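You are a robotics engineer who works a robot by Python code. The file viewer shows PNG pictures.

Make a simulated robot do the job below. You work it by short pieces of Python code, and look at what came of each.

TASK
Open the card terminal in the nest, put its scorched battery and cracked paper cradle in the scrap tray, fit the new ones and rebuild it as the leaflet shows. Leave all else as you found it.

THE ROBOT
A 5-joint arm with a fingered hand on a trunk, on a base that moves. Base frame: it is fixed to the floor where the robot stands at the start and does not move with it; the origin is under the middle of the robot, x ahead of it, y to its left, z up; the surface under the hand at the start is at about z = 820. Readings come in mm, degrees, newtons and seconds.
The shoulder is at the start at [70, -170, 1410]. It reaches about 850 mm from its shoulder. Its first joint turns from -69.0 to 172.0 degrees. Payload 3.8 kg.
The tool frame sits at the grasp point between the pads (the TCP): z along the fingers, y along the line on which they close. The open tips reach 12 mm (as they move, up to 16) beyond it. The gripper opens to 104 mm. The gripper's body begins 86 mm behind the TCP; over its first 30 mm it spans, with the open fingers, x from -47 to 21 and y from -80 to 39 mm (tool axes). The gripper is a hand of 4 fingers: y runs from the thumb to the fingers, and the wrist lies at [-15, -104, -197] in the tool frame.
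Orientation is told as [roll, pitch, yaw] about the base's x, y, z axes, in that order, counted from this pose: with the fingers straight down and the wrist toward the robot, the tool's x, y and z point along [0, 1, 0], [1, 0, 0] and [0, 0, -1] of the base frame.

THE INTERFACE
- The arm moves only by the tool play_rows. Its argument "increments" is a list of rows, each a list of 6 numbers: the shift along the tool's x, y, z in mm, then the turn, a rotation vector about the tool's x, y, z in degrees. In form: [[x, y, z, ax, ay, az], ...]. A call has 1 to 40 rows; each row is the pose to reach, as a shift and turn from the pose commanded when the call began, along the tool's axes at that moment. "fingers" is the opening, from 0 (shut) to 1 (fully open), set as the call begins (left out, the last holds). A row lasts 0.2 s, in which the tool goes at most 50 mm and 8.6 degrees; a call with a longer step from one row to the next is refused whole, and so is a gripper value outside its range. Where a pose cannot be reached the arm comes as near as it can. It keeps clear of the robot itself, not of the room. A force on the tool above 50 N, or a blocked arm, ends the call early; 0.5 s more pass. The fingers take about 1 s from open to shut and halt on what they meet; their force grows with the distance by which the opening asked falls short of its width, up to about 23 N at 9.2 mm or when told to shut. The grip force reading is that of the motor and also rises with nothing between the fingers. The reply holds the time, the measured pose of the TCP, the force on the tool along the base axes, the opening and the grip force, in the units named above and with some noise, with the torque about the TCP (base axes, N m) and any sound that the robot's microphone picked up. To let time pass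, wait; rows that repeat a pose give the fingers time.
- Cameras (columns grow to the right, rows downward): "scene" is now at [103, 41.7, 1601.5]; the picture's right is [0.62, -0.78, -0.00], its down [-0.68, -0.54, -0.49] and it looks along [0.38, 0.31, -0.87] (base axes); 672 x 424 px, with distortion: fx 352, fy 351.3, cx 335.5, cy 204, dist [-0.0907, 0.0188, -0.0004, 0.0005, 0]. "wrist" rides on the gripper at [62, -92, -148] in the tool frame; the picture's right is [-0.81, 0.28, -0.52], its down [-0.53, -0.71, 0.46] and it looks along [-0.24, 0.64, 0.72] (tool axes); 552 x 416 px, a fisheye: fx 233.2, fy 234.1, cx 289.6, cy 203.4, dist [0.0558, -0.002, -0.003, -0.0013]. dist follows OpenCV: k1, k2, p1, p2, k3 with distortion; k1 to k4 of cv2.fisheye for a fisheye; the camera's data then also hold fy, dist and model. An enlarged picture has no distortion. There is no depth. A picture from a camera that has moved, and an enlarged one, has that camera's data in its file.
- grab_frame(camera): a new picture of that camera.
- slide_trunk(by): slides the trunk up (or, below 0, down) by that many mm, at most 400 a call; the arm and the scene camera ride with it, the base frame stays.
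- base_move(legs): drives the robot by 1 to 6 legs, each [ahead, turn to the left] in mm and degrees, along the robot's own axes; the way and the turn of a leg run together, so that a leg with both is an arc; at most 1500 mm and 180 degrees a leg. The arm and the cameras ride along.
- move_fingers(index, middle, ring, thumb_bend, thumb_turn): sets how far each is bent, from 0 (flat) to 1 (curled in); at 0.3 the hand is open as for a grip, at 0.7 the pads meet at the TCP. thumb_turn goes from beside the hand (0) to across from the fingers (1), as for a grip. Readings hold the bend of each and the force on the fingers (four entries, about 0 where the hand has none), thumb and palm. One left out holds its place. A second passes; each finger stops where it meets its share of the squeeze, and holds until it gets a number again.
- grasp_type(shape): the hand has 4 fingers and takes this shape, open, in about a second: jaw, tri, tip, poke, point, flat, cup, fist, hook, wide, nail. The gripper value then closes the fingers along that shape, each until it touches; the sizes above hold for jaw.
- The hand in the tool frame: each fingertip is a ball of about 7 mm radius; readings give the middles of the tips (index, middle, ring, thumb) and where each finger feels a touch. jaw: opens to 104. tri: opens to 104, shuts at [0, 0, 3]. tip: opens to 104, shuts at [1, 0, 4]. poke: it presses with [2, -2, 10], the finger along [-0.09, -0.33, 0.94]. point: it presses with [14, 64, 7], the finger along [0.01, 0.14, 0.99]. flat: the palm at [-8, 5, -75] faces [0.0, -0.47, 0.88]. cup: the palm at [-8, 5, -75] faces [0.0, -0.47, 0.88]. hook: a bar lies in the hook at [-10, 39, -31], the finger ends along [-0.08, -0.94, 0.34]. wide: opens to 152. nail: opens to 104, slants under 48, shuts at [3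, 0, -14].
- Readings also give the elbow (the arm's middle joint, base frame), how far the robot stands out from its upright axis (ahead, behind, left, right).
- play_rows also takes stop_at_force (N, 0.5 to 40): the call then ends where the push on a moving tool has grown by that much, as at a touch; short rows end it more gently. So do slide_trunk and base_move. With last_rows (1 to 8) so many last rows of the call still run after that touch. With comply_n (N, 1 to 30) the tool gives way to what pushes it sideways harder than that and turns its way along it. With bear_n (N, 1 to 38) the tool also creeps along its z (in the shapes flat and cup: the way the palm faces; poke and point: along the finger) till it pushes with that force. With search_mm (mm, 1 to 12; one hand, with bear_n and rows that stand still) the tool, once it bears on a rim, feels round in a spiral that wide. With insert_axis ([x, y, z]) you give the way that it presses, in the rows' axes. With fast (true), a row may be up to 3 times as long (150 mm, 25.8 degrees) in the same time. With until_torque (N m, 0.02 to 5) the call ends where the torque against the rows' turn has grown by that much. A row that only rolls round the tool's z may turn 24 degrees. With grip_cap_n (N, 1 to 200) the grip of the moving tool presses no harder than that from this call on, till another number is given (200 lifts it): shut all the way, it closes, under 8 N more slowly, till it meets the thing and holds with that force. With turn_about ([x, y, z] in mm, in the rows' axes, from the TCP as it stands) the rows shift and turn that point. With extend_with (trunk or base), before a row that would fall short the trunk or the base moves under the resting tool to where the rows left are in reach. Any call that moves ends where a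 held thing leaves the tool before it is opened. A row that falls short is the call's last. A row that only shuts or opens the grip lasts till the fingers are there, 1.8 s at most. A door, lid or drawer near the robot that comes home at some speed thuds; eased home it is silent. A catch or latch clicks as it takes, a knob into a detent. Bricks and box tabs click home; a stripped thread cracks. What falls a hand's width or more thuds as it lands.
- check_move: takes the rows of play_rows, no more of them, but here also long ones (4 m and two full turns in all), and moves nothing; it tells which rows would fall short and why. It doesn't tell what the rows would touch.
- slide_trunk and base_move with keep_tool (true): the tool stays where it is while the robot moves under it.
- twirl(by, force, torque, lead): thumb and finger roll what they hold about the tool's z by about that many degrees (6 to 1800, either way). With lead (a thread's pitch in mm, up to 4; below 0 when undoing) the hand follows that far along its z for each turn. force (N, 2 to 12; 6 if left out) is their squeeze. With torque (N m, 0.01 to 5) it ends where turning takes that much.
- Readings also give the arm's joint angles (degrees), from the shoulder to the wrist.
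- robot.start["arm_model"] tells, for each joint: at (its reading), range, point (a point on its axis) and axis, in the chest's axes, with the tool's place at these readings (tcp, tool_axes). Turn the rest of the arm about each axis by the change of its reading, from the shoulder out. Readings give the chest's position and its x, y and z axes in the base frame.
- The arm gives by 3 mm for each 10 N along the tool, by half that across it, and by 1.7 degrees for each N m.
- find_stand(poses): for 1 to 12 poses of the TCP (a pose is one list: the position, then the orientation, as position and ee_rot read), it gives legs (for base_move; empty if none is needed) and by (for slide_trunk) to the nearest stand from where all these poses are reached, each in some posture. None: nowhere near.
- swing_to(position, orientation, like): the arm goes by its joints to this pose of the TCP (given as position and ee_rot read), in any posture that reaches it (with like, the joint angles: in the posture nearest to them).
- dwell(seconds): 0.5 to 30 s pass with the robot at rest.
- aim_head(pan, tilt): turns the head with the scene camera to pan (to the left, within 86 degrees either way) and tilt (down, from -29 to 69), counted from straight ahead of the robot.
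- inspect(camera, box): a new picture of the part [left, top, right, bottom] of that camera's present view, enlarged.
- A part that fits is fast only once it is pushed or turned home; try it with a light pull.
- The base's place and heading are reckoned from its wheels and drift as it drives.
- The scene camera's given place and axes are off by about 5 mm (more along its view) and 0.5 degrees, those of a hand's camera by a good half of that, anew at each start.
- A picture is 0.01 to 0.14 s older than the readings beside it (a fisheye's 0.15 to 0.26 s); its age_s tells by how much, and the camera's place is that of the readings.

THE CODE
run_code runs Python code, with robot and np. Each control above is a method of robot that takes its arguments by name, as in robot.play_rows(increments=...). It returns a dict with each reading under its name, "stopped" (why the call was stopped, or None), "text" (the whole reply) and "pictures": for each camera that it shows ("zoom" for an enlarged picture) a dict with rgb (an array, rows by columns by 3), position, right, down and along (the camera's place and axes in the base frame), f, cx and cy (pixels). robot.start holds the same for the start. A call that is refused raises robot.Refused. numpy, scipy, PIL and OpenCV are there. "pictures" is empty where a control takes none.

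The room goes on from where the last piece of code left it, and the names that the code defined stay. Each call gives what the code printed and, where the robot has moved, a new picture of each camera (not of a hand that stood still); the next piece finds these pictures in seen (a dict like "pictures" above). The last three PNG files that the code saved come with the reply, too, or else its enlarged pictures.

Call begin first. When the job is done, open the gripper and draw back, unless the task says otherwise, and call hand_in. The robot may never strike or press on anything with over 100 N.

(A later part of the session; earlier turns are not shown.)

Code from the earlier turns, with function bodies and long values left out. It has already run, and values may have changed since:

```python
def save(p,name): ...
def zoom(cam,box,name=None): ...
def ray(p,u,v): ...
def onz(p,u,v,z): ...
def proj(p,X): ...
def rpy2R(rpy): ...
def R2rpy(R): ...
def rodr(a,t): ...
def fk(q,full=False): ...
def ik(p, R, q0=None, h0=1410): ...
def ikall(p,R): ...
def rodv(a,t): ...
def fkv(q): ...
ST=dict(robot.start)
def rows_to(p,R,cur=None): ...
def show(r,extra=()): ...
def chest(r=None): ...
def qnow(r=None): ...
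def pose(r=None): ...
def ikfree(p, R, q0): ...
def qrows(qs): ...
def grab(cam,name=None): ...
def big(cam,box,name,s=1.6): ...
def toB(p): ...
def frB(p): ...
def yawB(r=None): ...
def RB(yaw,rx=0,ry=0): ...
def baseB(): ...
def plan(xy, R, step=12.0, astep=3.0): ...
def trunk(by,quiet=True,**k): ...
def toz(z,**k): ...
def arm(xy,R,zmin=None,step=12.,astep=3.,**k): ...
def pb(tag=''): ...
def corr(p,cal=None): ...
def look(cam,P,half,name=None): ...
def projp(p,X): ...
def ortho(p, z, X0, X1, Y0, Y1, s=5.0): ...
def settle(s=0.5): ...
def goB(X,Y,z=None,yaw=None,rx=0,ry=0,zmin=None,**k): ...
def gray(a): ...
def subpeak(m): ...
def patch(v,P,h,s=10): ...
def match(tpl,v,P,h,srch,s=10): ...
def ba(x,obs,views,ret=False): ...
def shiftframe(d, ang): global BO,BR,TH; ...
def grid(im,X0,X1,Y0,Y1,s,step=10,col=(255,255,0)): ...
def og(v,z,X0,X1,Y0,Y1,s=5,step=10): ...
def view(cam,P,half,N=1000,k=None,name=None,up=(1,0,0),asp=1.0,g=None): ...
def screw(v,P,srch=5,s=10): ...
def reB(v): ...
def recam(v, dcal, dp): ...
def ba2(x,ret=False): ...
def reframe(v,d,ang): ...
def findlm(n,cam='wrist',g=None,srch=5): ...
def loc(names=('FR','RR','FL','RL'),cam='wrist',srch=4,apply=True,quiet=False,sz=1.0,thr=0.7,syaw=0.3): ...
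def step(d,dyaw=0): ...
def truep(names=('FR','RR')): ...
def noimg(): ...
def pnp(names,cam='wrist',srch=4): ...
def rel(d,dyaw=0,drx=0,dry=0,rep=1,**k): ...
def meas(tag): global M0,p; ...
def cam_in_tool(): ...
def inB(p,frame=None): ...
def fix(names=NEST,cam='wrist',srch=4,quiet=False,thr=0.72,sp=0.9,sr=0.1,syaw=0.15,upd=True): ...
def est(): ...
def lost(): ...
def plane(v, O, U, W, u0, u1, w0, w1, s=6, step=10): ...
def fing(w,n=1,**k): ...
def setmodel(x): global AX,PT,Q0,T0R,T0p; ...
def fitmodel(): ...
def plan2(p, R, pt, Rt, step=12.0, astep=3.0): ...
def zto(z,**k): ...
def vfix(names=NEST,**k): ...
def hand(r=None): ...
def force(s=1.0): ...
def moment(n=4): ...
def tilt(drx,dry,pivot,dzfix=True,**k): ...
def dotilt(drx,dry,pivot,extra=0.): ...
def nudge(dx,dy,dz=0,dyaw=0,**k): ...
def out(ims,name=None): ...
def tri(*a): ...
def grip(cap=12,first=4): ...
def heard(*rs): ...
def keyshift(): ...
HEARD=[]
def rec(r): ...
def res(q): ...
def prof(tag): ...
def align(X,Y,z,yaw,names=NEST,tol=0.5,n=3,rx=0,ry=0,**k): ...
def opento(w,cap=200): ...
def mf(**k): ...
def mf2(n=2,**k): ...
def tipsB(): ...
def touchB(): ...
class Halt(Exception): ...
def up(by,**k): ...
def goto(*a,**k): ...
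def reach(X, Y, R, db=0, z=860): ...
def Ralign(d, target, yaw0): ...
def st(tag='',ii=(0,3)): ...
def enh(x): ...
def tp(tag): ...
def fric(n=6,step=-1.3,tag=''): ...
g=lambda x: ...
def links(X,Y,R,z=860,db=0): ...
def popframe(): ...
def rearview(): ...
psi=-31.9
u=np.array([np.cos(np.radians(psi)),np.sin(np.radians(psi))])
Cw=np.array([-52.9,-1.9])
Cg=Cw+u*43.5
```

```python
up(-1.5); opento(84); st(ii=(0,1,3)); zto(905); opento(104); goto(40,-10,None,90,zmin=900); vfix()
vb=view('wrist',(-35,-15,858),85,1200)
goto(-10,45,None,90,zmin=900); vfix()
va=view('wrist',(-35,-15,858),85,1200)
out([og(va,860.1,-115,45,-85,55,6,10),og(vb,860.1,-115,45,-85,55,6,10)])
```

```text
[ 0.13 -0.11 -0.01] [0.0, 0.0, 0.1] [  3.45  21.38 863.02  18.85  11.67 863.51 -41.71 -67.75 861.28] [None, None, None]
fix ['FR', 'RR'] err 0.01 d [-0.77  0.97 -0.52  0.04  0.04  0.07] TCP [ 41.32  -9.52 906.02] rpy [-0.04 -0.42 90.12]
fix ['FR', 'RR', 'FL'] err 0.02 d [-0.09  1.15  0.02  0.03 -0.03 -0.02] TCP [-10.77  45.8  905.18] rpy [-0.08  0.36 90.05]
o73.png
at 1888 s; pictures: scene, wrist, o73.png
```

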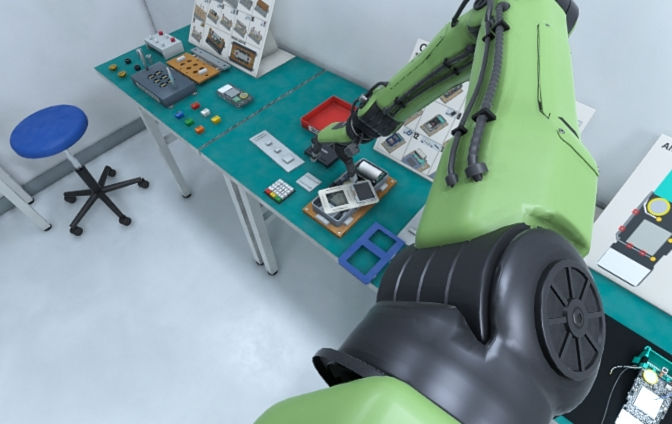

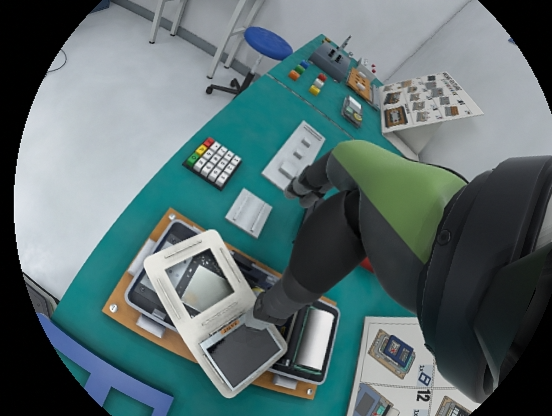

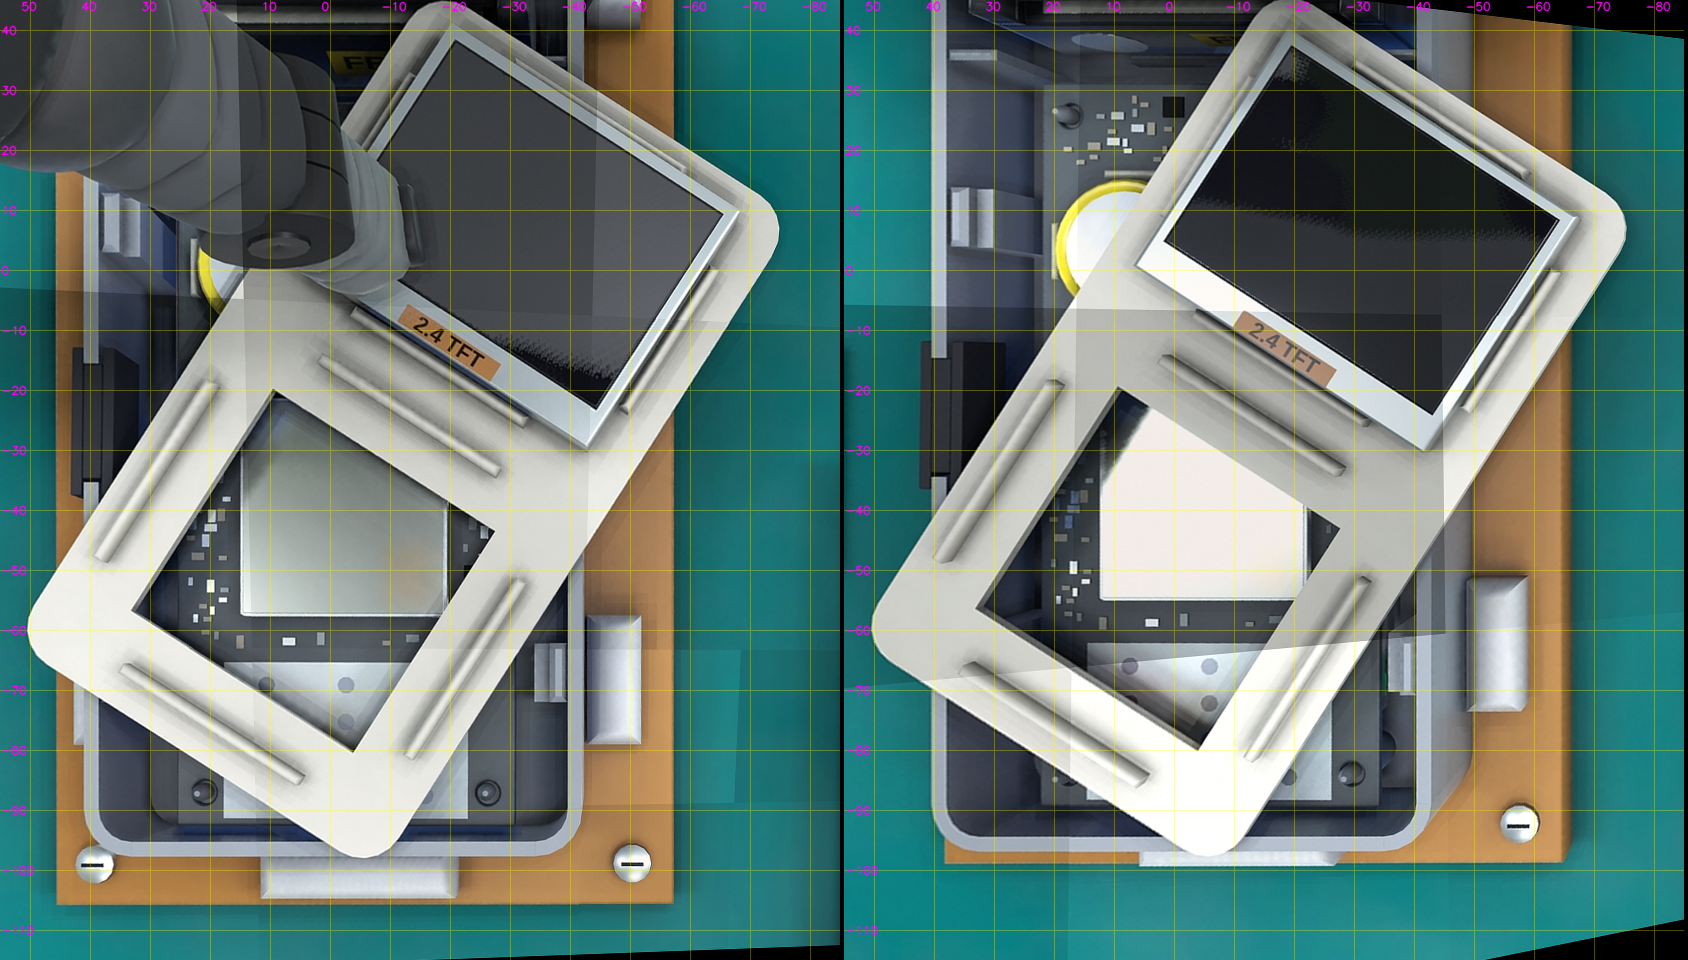

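```python
psi=-32.3; u=np.array([np.cos(np.radians(psi)),np.sin(np.radians(psi))]); Cw=np.array([-50.0,2.6]); Cg=Cw+u*43.5; print(Cg)
opento(82); goto(*Cg,None,90+psi,ry=-1.0,zmin=895); vfix(); zto(885); align(*Cg,882,90+psi,ry=-1.0,tol=0.4)
zto(866,stop_at_force=2); vfix(); zto(862.8); st('down',ii=(0,1,3))
f=grip(2,2); st('grip',ii=(0,1,3))
def slide(X,Y,yaw,z,n,ii=(0,1,3),every=4,fmax=2.5):
    for i in range(n):
        p,R=est(); k=n-i; dy=((yaw-R2rpy(R)[2]+180)%360-180)/k
        nudge((X-p[0])/k,(Y-p[1])/k,0,dy)
        if ST.get('stopped'): print('STOP',ST['stopped']); return False
        if abs(est()[0][2]-z)>0.25: zto(z)
        if i%every==every-1:
            f=st('s%d'%i,ii=ii)
            if np.linalg.norm(f)>fmax: return False
    return True
ok=slide(-34,-18,64,862.8,12); vfix()
out([view('wrist',(-45,-15,860),80,900)['rgb'],view('scene',(-45,-15,860),85,900,up=(0,0,1))['rgb']])
```

```text
[-13.23 -20.64]
fix ['FR', 'FL'] err 0.02 d [ 0.8   0.11 -0.91 -0.02 -0.04  0.05] TCP [-11.55 -20.35 905.13] rpy [ 0.05 -1.01 57.8 ]
aligned [-13.23 -20.55 882.66] [-0.03 -0.91 57.74] tries 1
fix ['FR', 'RR', 'FL'] err 0.03 d [-0.05  0.22 -0.72  0.02  0.08 -0.07] TCP [-13.05 -20.56 865.95] rpy [-0.09 -0.75 57.68]
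down [ 0.41  0.14 -0.27] [0.0, 0.0, 0.0] [  5.17  25.82 860.02  20.38  15.26 859.34 -39.06 -62.05 859.66] [None, None, None]
w 74.5 ff 1.4 [0.2, 0.7, 0.0, 0.0, 0.6, 0.0] tips [[9.4, 43.1, 3.8], [-9.5, 44.4, 3.1], [-25.7, -6.8, -59.4], [-0.2, -42.6, 3.2]] F [-0.2, -0.6, -0.3] M [-0.01, -0.01, -0.03]
touch [None, [-5.5, 44.5, 12.1], None, [0.3, -35.9, 3.6]] F [0.24 0.57 0.  ]
grip [0.34 0.66 0.01] [0.3, 0.8, 0.7] [  2.07  20.92 859.55  18.73  11.91 860.3  -35.63 -56.63 859.04] [None, array([ 14.5,  15. , 850.7]), array([-32.5, -50.4, 859.6])]
   >> 1910.1 heard: pop
t 1910.1 pos [514.3, 167.4, 861.8] rot [-0.4, -0.8, 67.4] F [2.4, 0.2, 0.5] w 74.6 h 1298.6 q [-64.3, 108.1, 106.1, -37.6, 137.2] stop None
   !! heard: pop
s3 [3.89 0.66 1.63] [1.8, 3.8, 0.6] [ -6.44  22.31 859.55  12.31  16.36 859.54 -41.27 -56.59 859.04] [array([ -5.4,  21.5, 854.4]), array([  9.4,  19.1, 851.5]), array([-38.7, -50.7, 858.9])]
fix ['FR', 'RR', 'FL'] err 0.02 d [-0.12 -0.64 -0.01 -0.03  0.01 -0.12] TCP [-17.69 -19.7  861.75] rpy [-0.25 -1.1  59.14]
o74.png
at 1913 s; pictures: scene, wrist, o74.png
```

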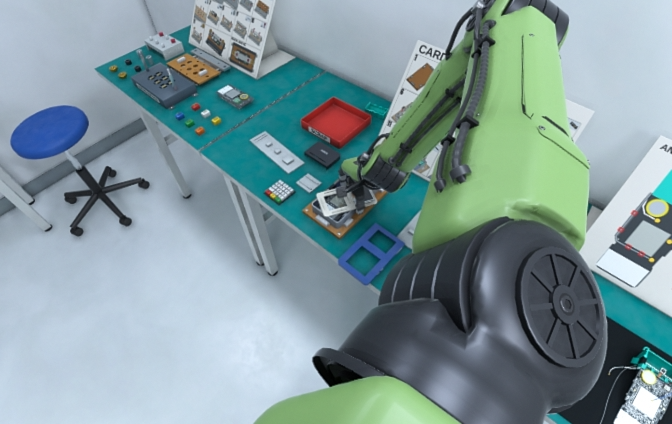

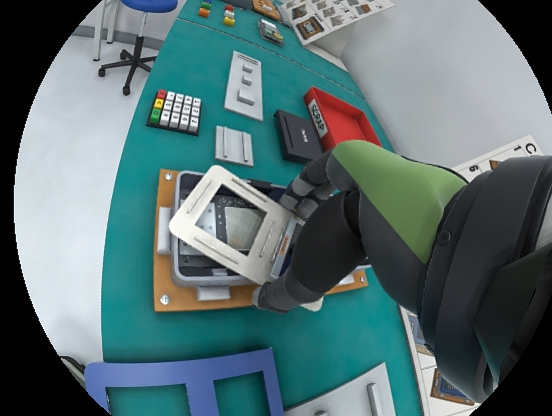

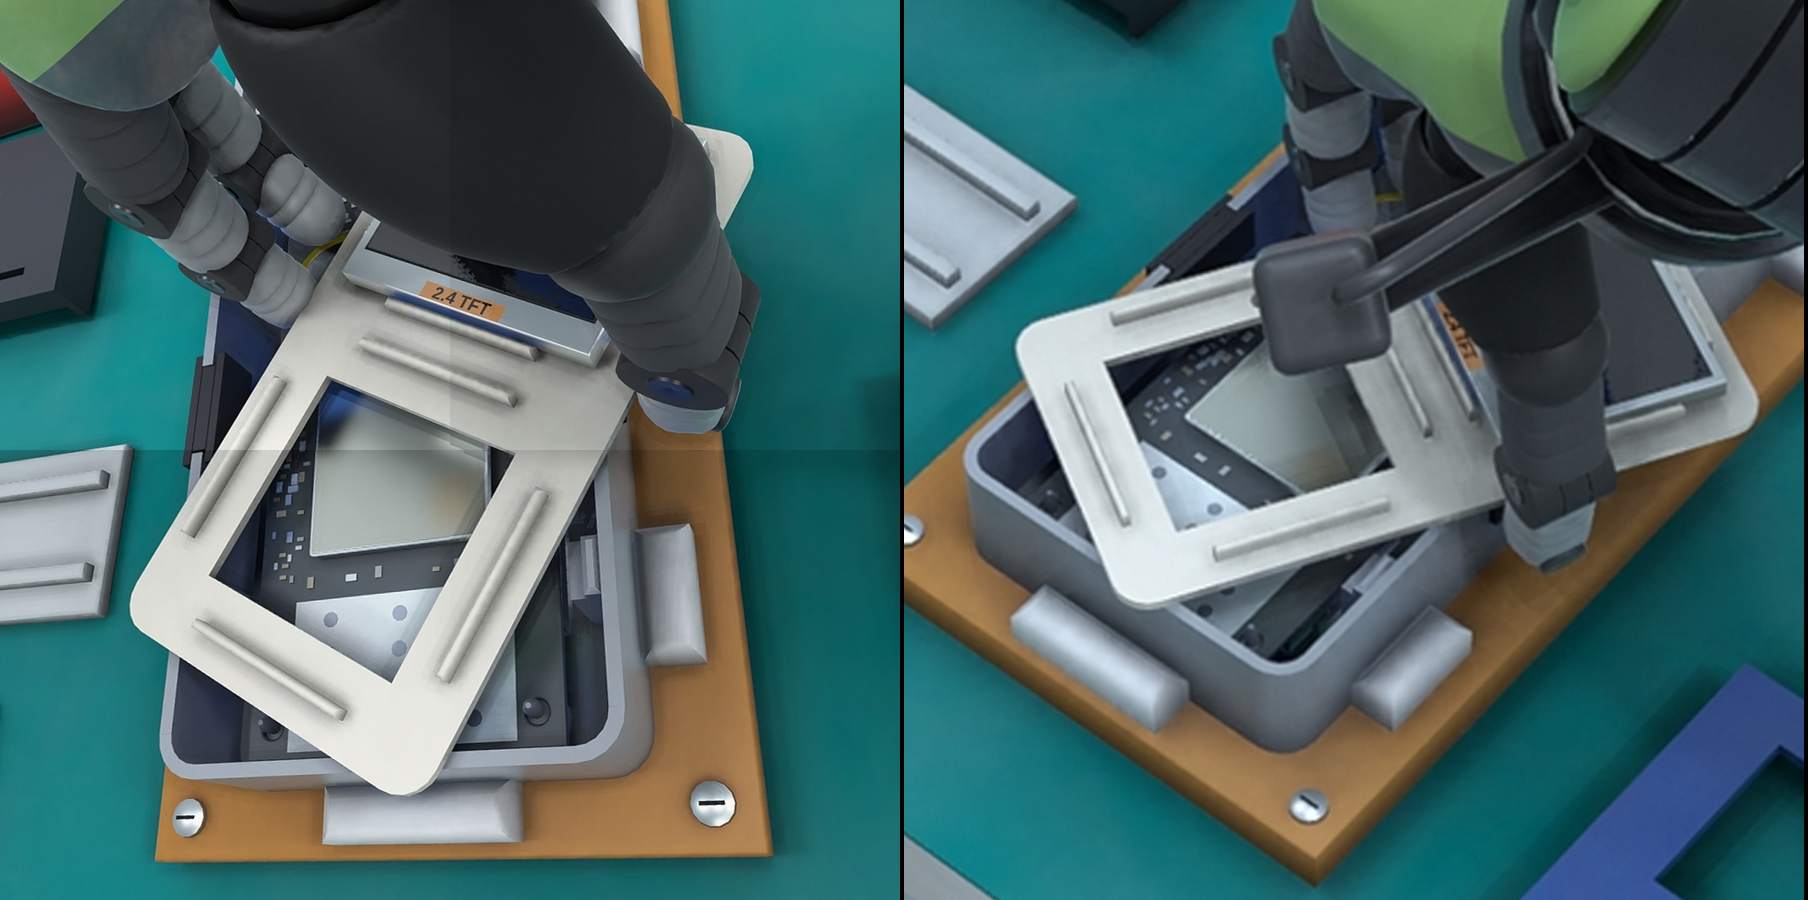

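```python
nudge(2.0,0); st('back',ii=(0,1,3)); opento(78); zto(864.6); vfix(); zto(864.6); st('up',ii=(0,1,3))
fing(0,4,grip_cap_n=2); settle(1); st('grip',ii=(0,1,3)); hand()
ok=slide(-34,-18,64,864.6,10,every=2,fmax=1.8); vfix()
out([view('wrist',(-45,-15,860),80,900)['rgb'],view('scene',(-45,-15,860),85,900,up=(0,0,1))['rgb']])
```

```text
back [2.33 0.6  1.76] [1.8, 3.1, 0.6] [ -1.6   22.17 858.52  17.09  16.01 858.59 -37.32 -56.32 857.51] [array([ -0.8,  21.7, 853.6]), array([ 14.2,  19.4, 850.4]), array([-34.4, -50.5, 857.6])]
fix ['FR', 'RR', 'FL'] err 0.03 d [ 1.28 -0.43  0.43  0.01 -0.01 -0.03] TCP [-16.84 -18.97 864.71] rpy [-0.21 -0.97 59.26]
up [2.13 1.94 0.81] [0.1, 3.5, 0.1] [ -0.5   25.49 861.45  14.87  16.12 861.12 -40.82 -59.32 860.81] [None, array([ 11.3,  18.9, 853.3]), None]
grip [0.44 0.58 0.51] [0.9, 0.8, 1.0] [ -3.28  20.63 861.16  15.1   16.9  861.73 -38.83 -56.55 860.87] [array([ -5.7,  15.5, 858.4]), array([ 12.3,  20.3, 853.3]), array([-34.9, -49.9, 859.5])]
w 72.9 ff 2.1 [0.9, 0.8, 0.0, 0.0, 1.0, 0.0] tips [[8.6, 40.9, 4.1], [-9.1, 47.1, 3.7], [-25.2, -6.8, -59.1], [-0.3, -43.6, 3.0]] F [0.4, 0.8, 1.0] M [0.01, -0.01, 0.0]
s1 [2.28 1.48 0.82] [1.0, 2.5, 0.8] [ -7.37  21.04 861.16  12.03  18.9  862.36 -41.64 -56.72 860.87] [array([ -8.6,  17.4, 857.9]), array([  9.6,  21.9, 854.1]), array([-37.8, -49.4, 858.4])]
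fix ['FR', 'RR', 'FL'] err 0.04 d [-0.13  0.78 -0.49 -0.02 -0.03 -0.08] TCP [-21.17 -19.88 864.95] rpy [-0.04 -1.11 60.29]
o75.png
at 1924 s; pictures: scene, wrist, o75.png
```

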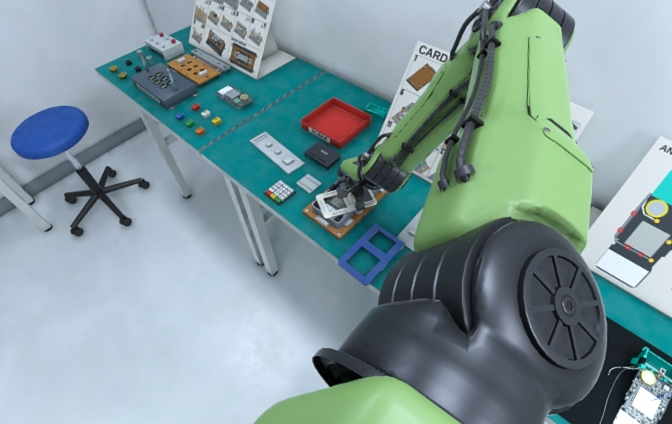

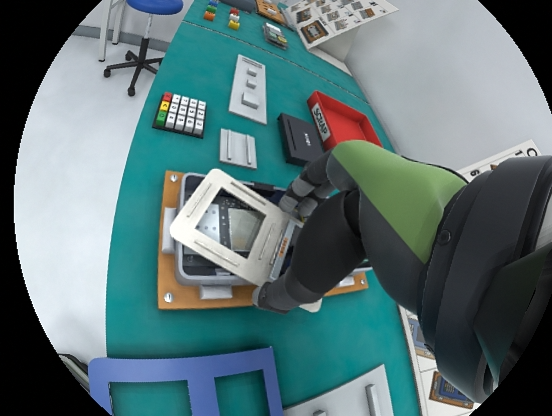

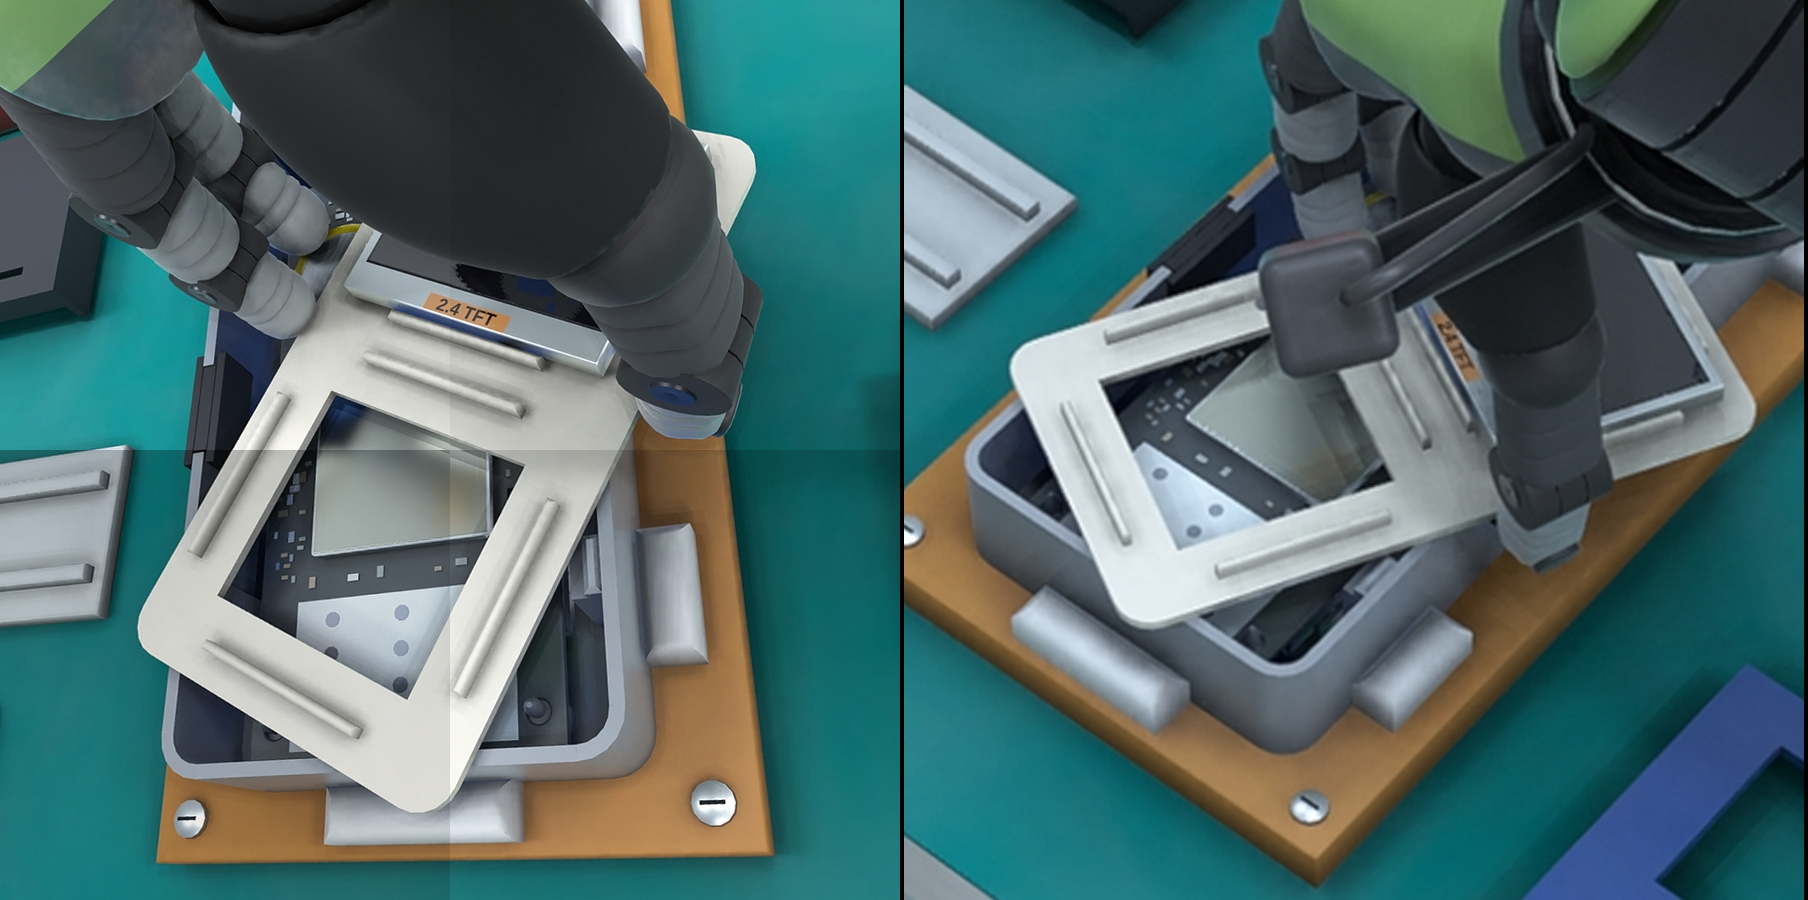

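```python
opento(80); nudge(4,1); st('back',ii=(0,1,3)); opento(86); st('',ii=(0,1,3)); zto(905); opento(104); goto(40,-10,None,90,zmin=900); vfix()
vb=view('wrist',(-35,-15,858),85,1200); vc=view('wrist',(2,14,851),25,800)
out([og(vb,860.1,-115,45,-85,55,6,10),vc['rgb']])
```

```text
back [-0.31 -0.03  0.12] [0.0, 0.0, 0.1] [ -0.92  26.96 861.94  13.6   16.5  861.22 -41.09 -60.19 860.89] [None, None, None]
 [ 0.09 -0.07  0.21] [0.0, 0.0, 0.1] [  1.43  28.26 862.09  16.19  20.43 861.31 -42.68 -62.38 860.54] [None, None, None]
fix ['FR', 'RR'] err 0.01 d [ 0.14  0.29  0.83  0.02 -0.02  0.05] TCP [ 39.76  -9.33 906.87] rpy [ 0.1   0.05 90.  ]
o76.png
at 1941 s; pictures: scene, wrist, o76.png
```

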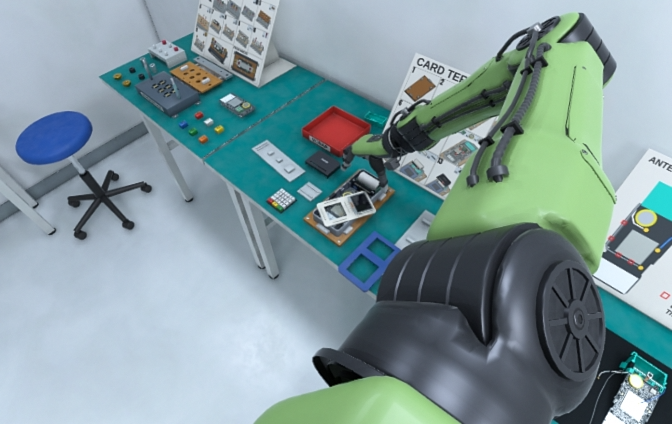

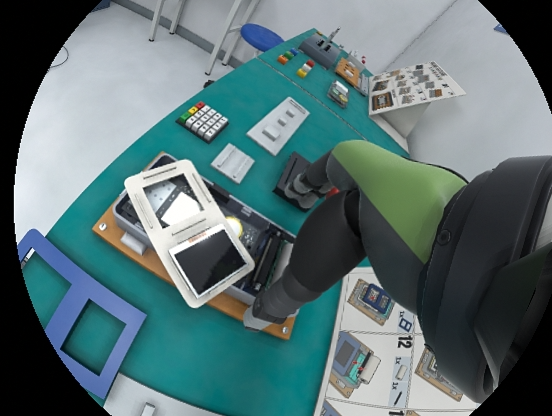

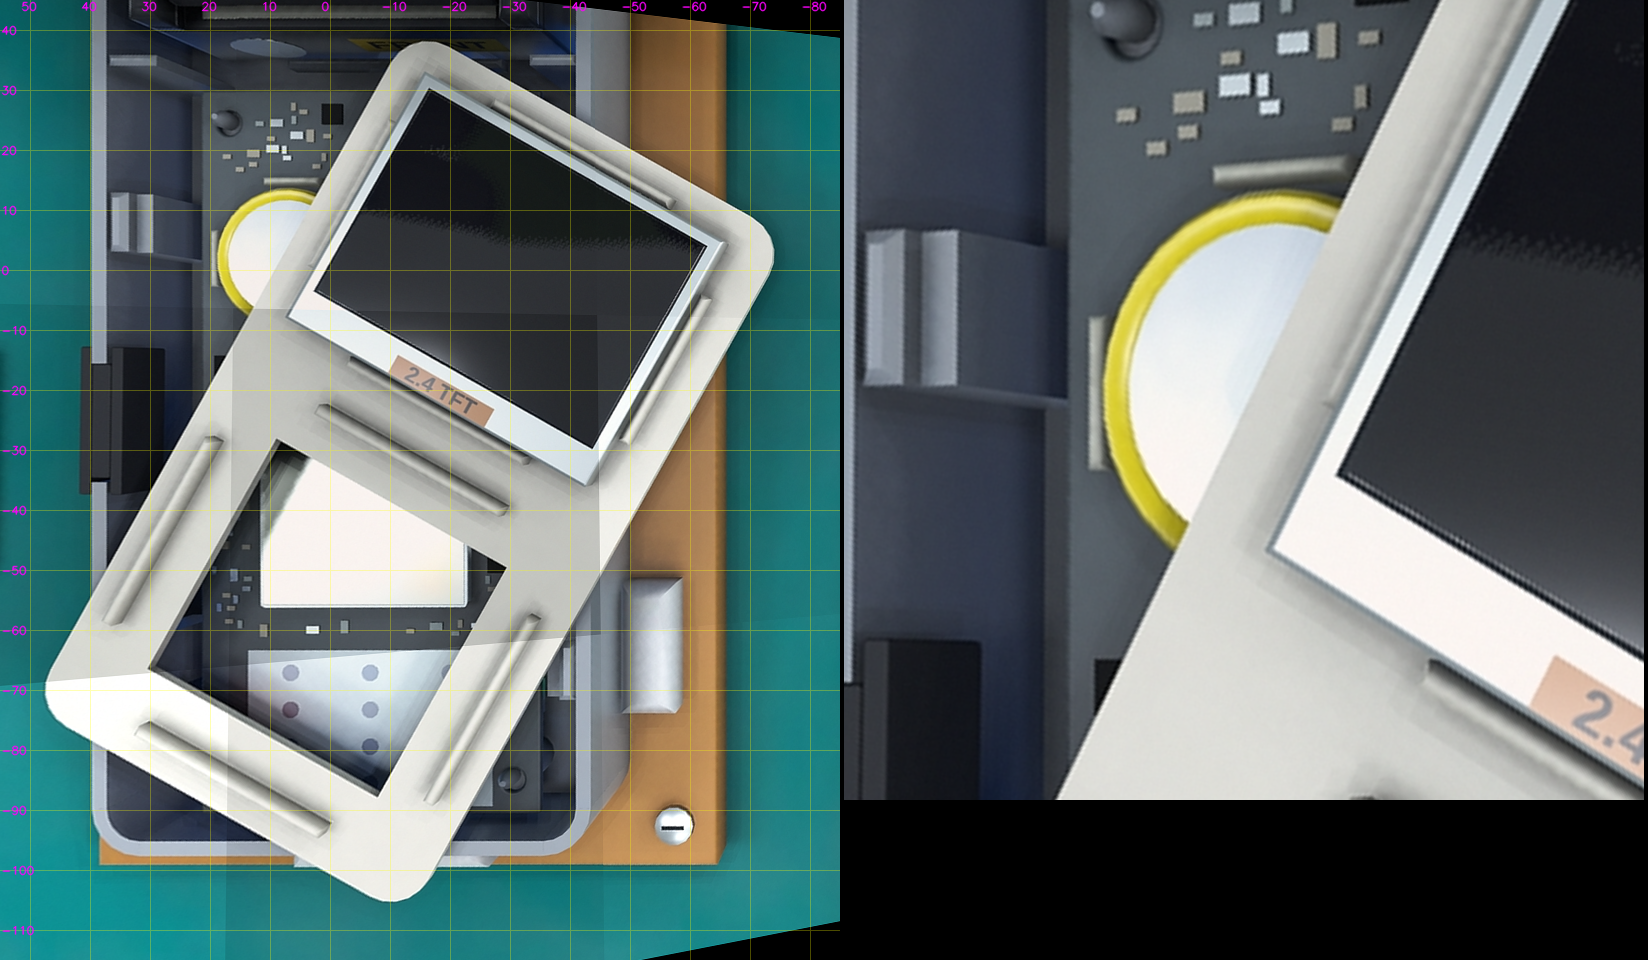

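```python
psi=-29.1; u=np.array([np.cos(np.radians(psi)),np.sin(np.radians(psi))]); Cw=np.array([-58.0,0.4]); Cg=Cw+u*28.5; print(Cg)
rec(robot.grasp_type(shape='tip')); opento(80); goto(*Cg,None,90+psi,ry=-0.7,zmin=895); vfix(); zto(885); align(*Cg,882,90+psi,ry=-0.7,tol=0.4)
zto(866,stop_at_force=2); vfix(); zto(861.2,stop_at_force=2); st('down')
n0=len(HEARD); f=grip(2.5,2.5); st('grip')
ok=slide(-51,-12.7,65.5,861.2,10,ii=(0,3),every=2,fmax=1.8); vfix()
out([view('wrist',(-55,-15,860),80,900)['rgb'],view('scene',(-55,-15,860),85,900,up=(0,0,1))['rgb']])
```

```text
[-33.1  -13.46]
fix ['FR', 'RR', 'FL'] err 0.01 d [ 0.56 -0.16 -0.72 -0.02 -0.   -0.05] TCP [-35.4  -14.09 906.67] rpy [ 0.04 -0.54 61.14]
aligned [-34.02 -13.5  882.12] [-0.22 -1.04 61.1 ] tries 3
fix ['FR', 'RR', 'FL'] err 0.02 d [ 1.87  0.28 -1.16 -0.01 -0.02 -0.05] TCP [-33.57 -13.23 866.4 ] rpy [-0.29 -0.8  61.02]
down [-0.21 -0.13  0.14] [0.1, 0.0] [-10.35  27.82 857.36 -56.39 -54.26 857.45] [None, None]
w 66.6 ff 2.9 [2.3, 0.0, 0.0, 0.0, 2.8, 0.0] tips [[0.2, 42.1, 3.7], [-9.4, -2.2, -52.4], [-25.1, -6.4, -59.8], [-0.1, -42.3, 3.0]] F [0.8, 0.2, 0.0] M [-0.04, 0.02, 0.0]
touch [[-0.7, 37.1, 4.2], None, None, [0.1, -35.9, 2.5]] F [-0.43 -0.47 -0.03]
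grip [-0.26 -0.51  0.04] [2.4, 2.6] [-13.3   23.73 858.08 -53.94 -50.25 857.61] [array([-15.9,  19.3, 858.2]), array([-50.6, -44.6, 857.6])]
s1 [-0.39  0.14  0.2 ] [2.5, 2.5] [-17.37  24.14 858.08 -56.37 -49.13 857.93] [array([-20.2,  19.9, 857.9]), array([-53.7, -43.2, 857.2])]
s3 [ 0.18 -0.03  0.42] [2.5, 2.5] [-21.44  24.55 858.08 -59.29 -49.32 857.93] [array([-23.2,  19.6, 856.5]), array([-57.1, -43.9, 857.7])]
s5 [0.08 0.36 0.38] [2.6, 2.4] [-25.52  24.95 858.08 -62.2  -49.51 857.93] [array([-27.2,  20.6, 857.7]), array([-60. , -44.4, 857.6])]
s7 [ 0.18 -0.5   0.96] [2.6, 2.6] [-29.6   25.35 858.08 -65.11 -49.68 857.93] [array([-30.9,  20.7, 858.5]), array([-62.5, -44.3, 858. ])]
s9 [ 0.03  0.28 -0.02] [2.6, 2.6] [-33.69  25.73 858.08 -68.02 -49.84 857.93] [array([-35.2,  20.6, 858. ]), array([-65.5, -44.1, 857.6])]
fix ['FR', 'FL'] err 0.00 d [-0.78  0.06 -0.17 -0.    0.03  0.03] TCP [-50.58 -15.22 860.55] rpy [-0.   -0.75 65.22]
o77.png
at 1975 s; pictures: scene, wrist, o77.png
```

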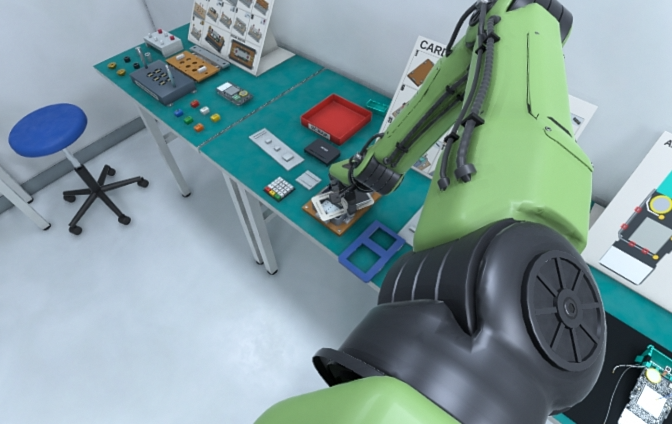

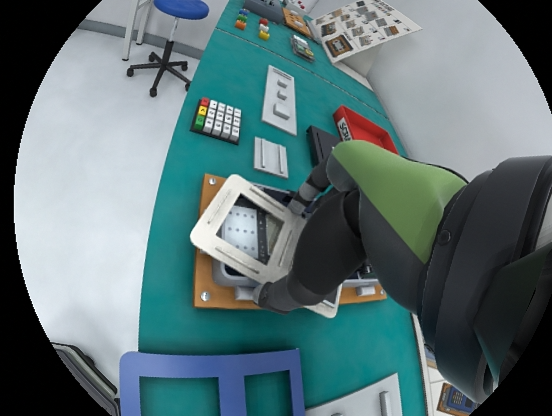

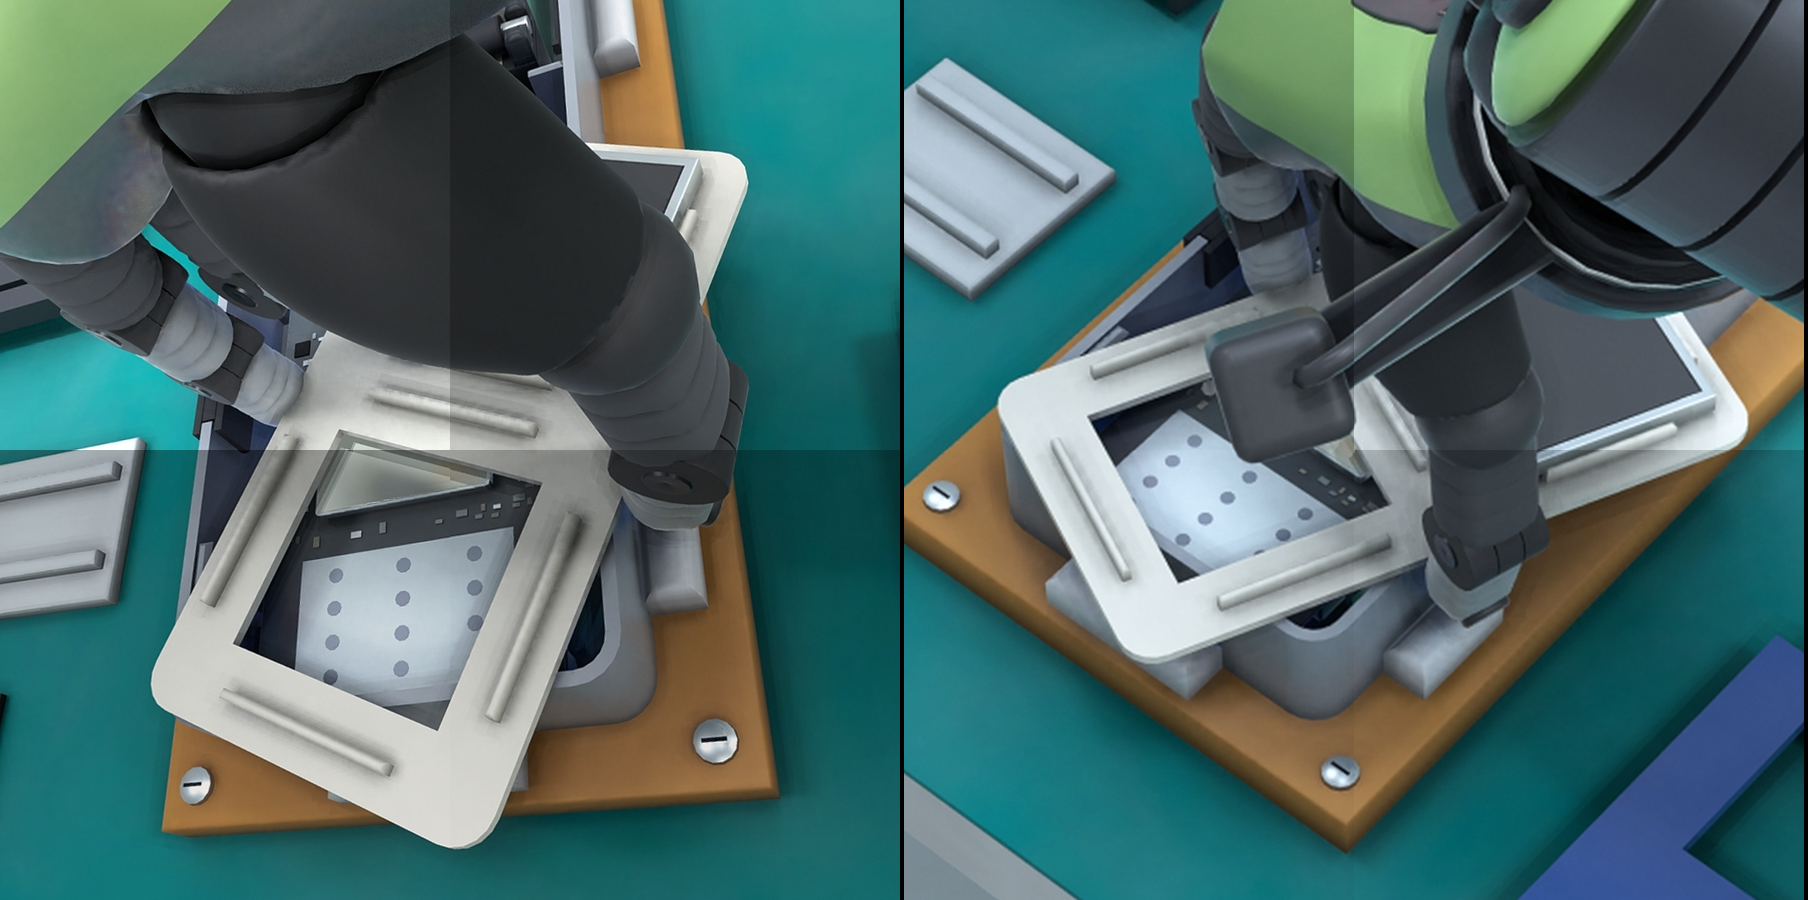

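```python
ok=slide(-71,-10.8,70,860.9,10,ii=(0,3),every=3,fmax=1.8); vfix()
opento(77); st(); zto(900); opento(104); goto(-10,-10,None,90,zmin=895); vfix()
vb=view('wrist',(-70,-10,858),85,1200)
out([og(vb,860.1,-150,10,-85,55,6,10)])
```

```text
s2 [ 0.03 -0.2  -0.38] [2.6, 2.6] [-40.19  24.88 857.75 -72.99 -51.37 857.66] [array([-42.2,  20.4, 857.5]), array([-71.3, -45.9, 857.6])]
s5 [-0.22 -0.24 -0.14] [2.4, 2.7] [-47.29  26.61 857.75 -78.17 -50.44 857.66] [array([-49. ,  21.8, 857.6]), array([-75.9, -45.8, 857. ])]
s8 [-0.41 -0.85 -0.13] [2.2, 2.9] [-54.4   28.31 857.75 -83.35 -49.49 857.66] [array([-55.8,  22.9, 857.6]), array([-81.1, -43.9, 856.6])]
fix ['FR'] err 0.01 d [-0.89  0.82 -0.13  0.03  0.03  0.03] TCP [-70.19  -9.15 861.64] rpy [ 0.26 -0.57 69.99]
 [ 0.1  -4.61  1.38] [6.1, 0.0] [-53.59  35.61 858.31 -85.26 -52.26 858.08] [array([-54.7,  40.9, 855.9]), None]
fix ['FR', 'RR'] err 0.01 d [ 0.6   0.5  -0.31  0.02 -0.04  0.15] TCP [ -9.33 -10.4  898.06] rpy [-0.19 -0.19 90.28]
o78.png
at 2000 s; pictures: scene, wrist, o78.png
```

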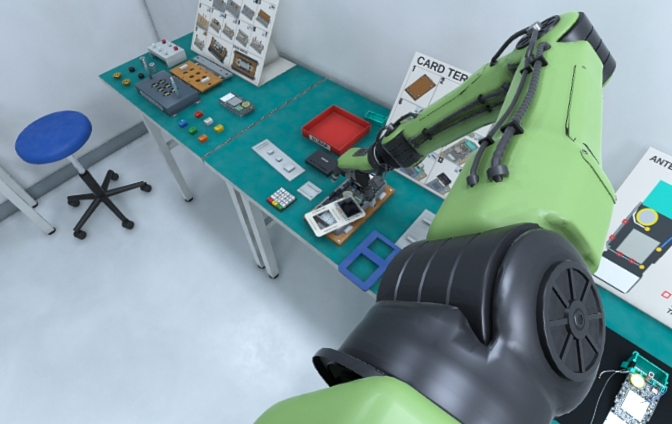

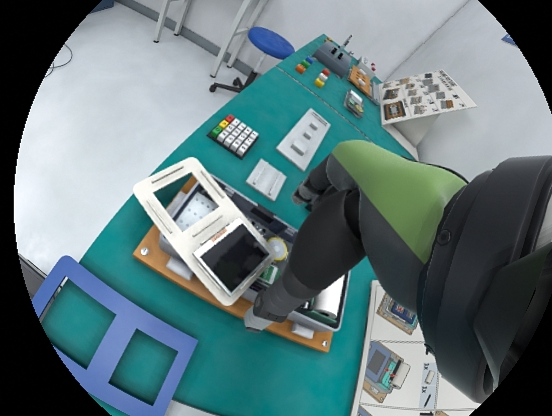

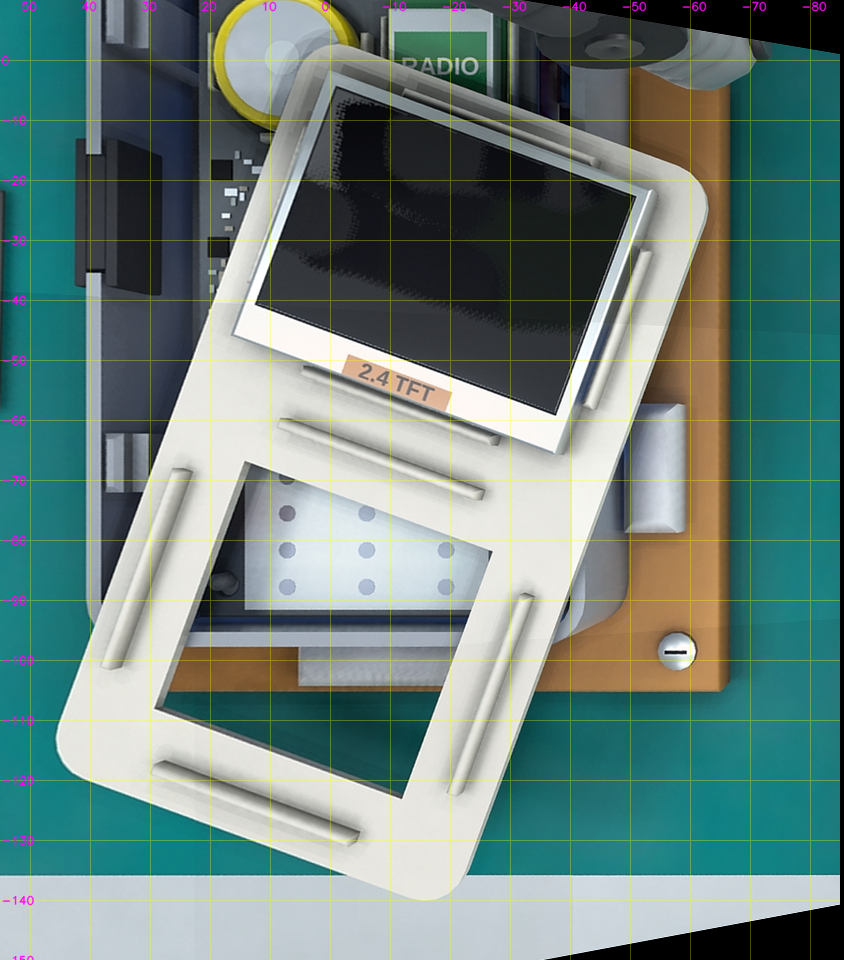

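```python
psi=-20.05; u=np.array([np.cos(np.radians(psi)),np.sin(np.radians(psi))]); nn=np.array([-u[1],u[0]]); Cw=np.array([-94.95,1.1]); Cg=Cw+u*44-0.5*nn; print(Cg)
rec(robot.grasp_type(shape='tri')); opento(76.5); print(ST['fingertips']); goto(*Cg,None,90+psi,ry=-0.7,zmin=890); vfix(); zto(885); align(*Cg,880,90+psi,ry=-0.7,tol=0.4)
zto(868,stop_at_force=2); vfix(); zto(864,stop_at_force=1.5); st('down',ii=(0,1,3)); zto(861.0,stop_at_force=1.5); st('down',ii=(0,1,3))
n0=len(HEARD); f=grip(5,2.5); st('grip',ii=(0,1,3))
up(2); st('up',ii=(0,1,3)); up(3); st('up',ii=(0,1,3)); print(moment(4)); vfix()
out([view('wrist',(-55,-15,864),80,900)['rgb'],view('scene',(-55,-15,860),85,900,up=(0,0,1))['rgb']])
```

```text
[-53.79 -14.45]
[[8.9, 44.5, 4.1], [-9.3, 45.1, 4.8], [-25.9, -7.5, -54.5], [-0.3, -45.6, 3.2]]
fix ['FR', 'RR'] err 0.01 d [-0.34  0.15 -0.26  0.01  0.03 -0.06] TCP [-55.37 -14.55 898.36] rpy [-0.12 -0.46 69.84]
aligned [-53.85 -14.29 879.85] [-0.17 -0.27 69.8 ] tries 3
fix ['FR', 'RR'] err 0.01 d [-0.26  0.13  0.56  0.01 -0.02 -0.09] TCP [-54.18 -14.57 867.83] rpy [-0.11 -0.43 69.85]
down [ 0.19 -0.12  0.02] [0.0, 0.1, 0.0] [-47.19  30.3  860.21 -29.9   24.6  859.55 -69.59 -57.46 860.46] [None, None, None]
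down [ 0.07 -0.07 -0.03] [0.0, 0.1, 0.1] [-47.19  30.3  857.21 -29.9   24.6  856.55 -69.59 -57.46 857.46] [None, None, None]
w 69.5 ff 5.2 [3.1, 2.1, 0.0, 0.0, 5.2, 0.1] tips [[9.2, 40.4, 3.6], [-9.2, 39.8, 3.9], [-25.0, -5.4, -63.2], [-0.6, -43.4, 2.9]] F [1.1, 1.1, 0.3] M [0.01, 0.02, -0.01]
touch [[9.1, 34.5, 4.4], [-8.8, 34.7, 4.0], None, [-0.5, -36.8, 3.1]] F [-0.08  0.3   0.74]
grip [-0.06  0.17  0.95] [3.2, 2.1, 5.2] [-48.89  26.55 857.68 -31.82  19.65 857.41 -68.56 -55.5  857.78] [array([-50.3,  21.4, 856.2]), array([-34. ,  14.8, 857.5]), array([-66.2, -48.8, 857.9])]
up [ 0.2  -0.16 -0.54] [3.2, 2.1, 5.3] [-48.89  26.55 859.68 -31.82  19.65 859.41 -68.56 -55.5  859.78] [array([-51.4,  21.4, 859.8]), array([-33.4,  15.9, 859.5]), array([-66.7, -49.2, 859.4])]
up [-0.07 -0.04 -0.12] [3.1, 2.0, 5.2] [-48.89  26.55 862.68 -31.82  19.65 862.41 -68.56 -55.5  862.78] [array([-49.9,  21.8, 862. ]), array([-33.6,  15.3, 862.3]), array([-66.9, -49.6, 862.9])]
(array([ 0.03,  0.  , -0.31]), array([18.55, 22.49,  5.  ]))
fix ['FR'] err 0.01 d [ 1.58  1.26  0.48  0.05 -0.06  0.  ] TCP [-53.98 -14.2  866.91] rpy [-0.26 -0.59 69.82]
o79.png
at 2026 s; pictures: scene, wrist, o79.png
```

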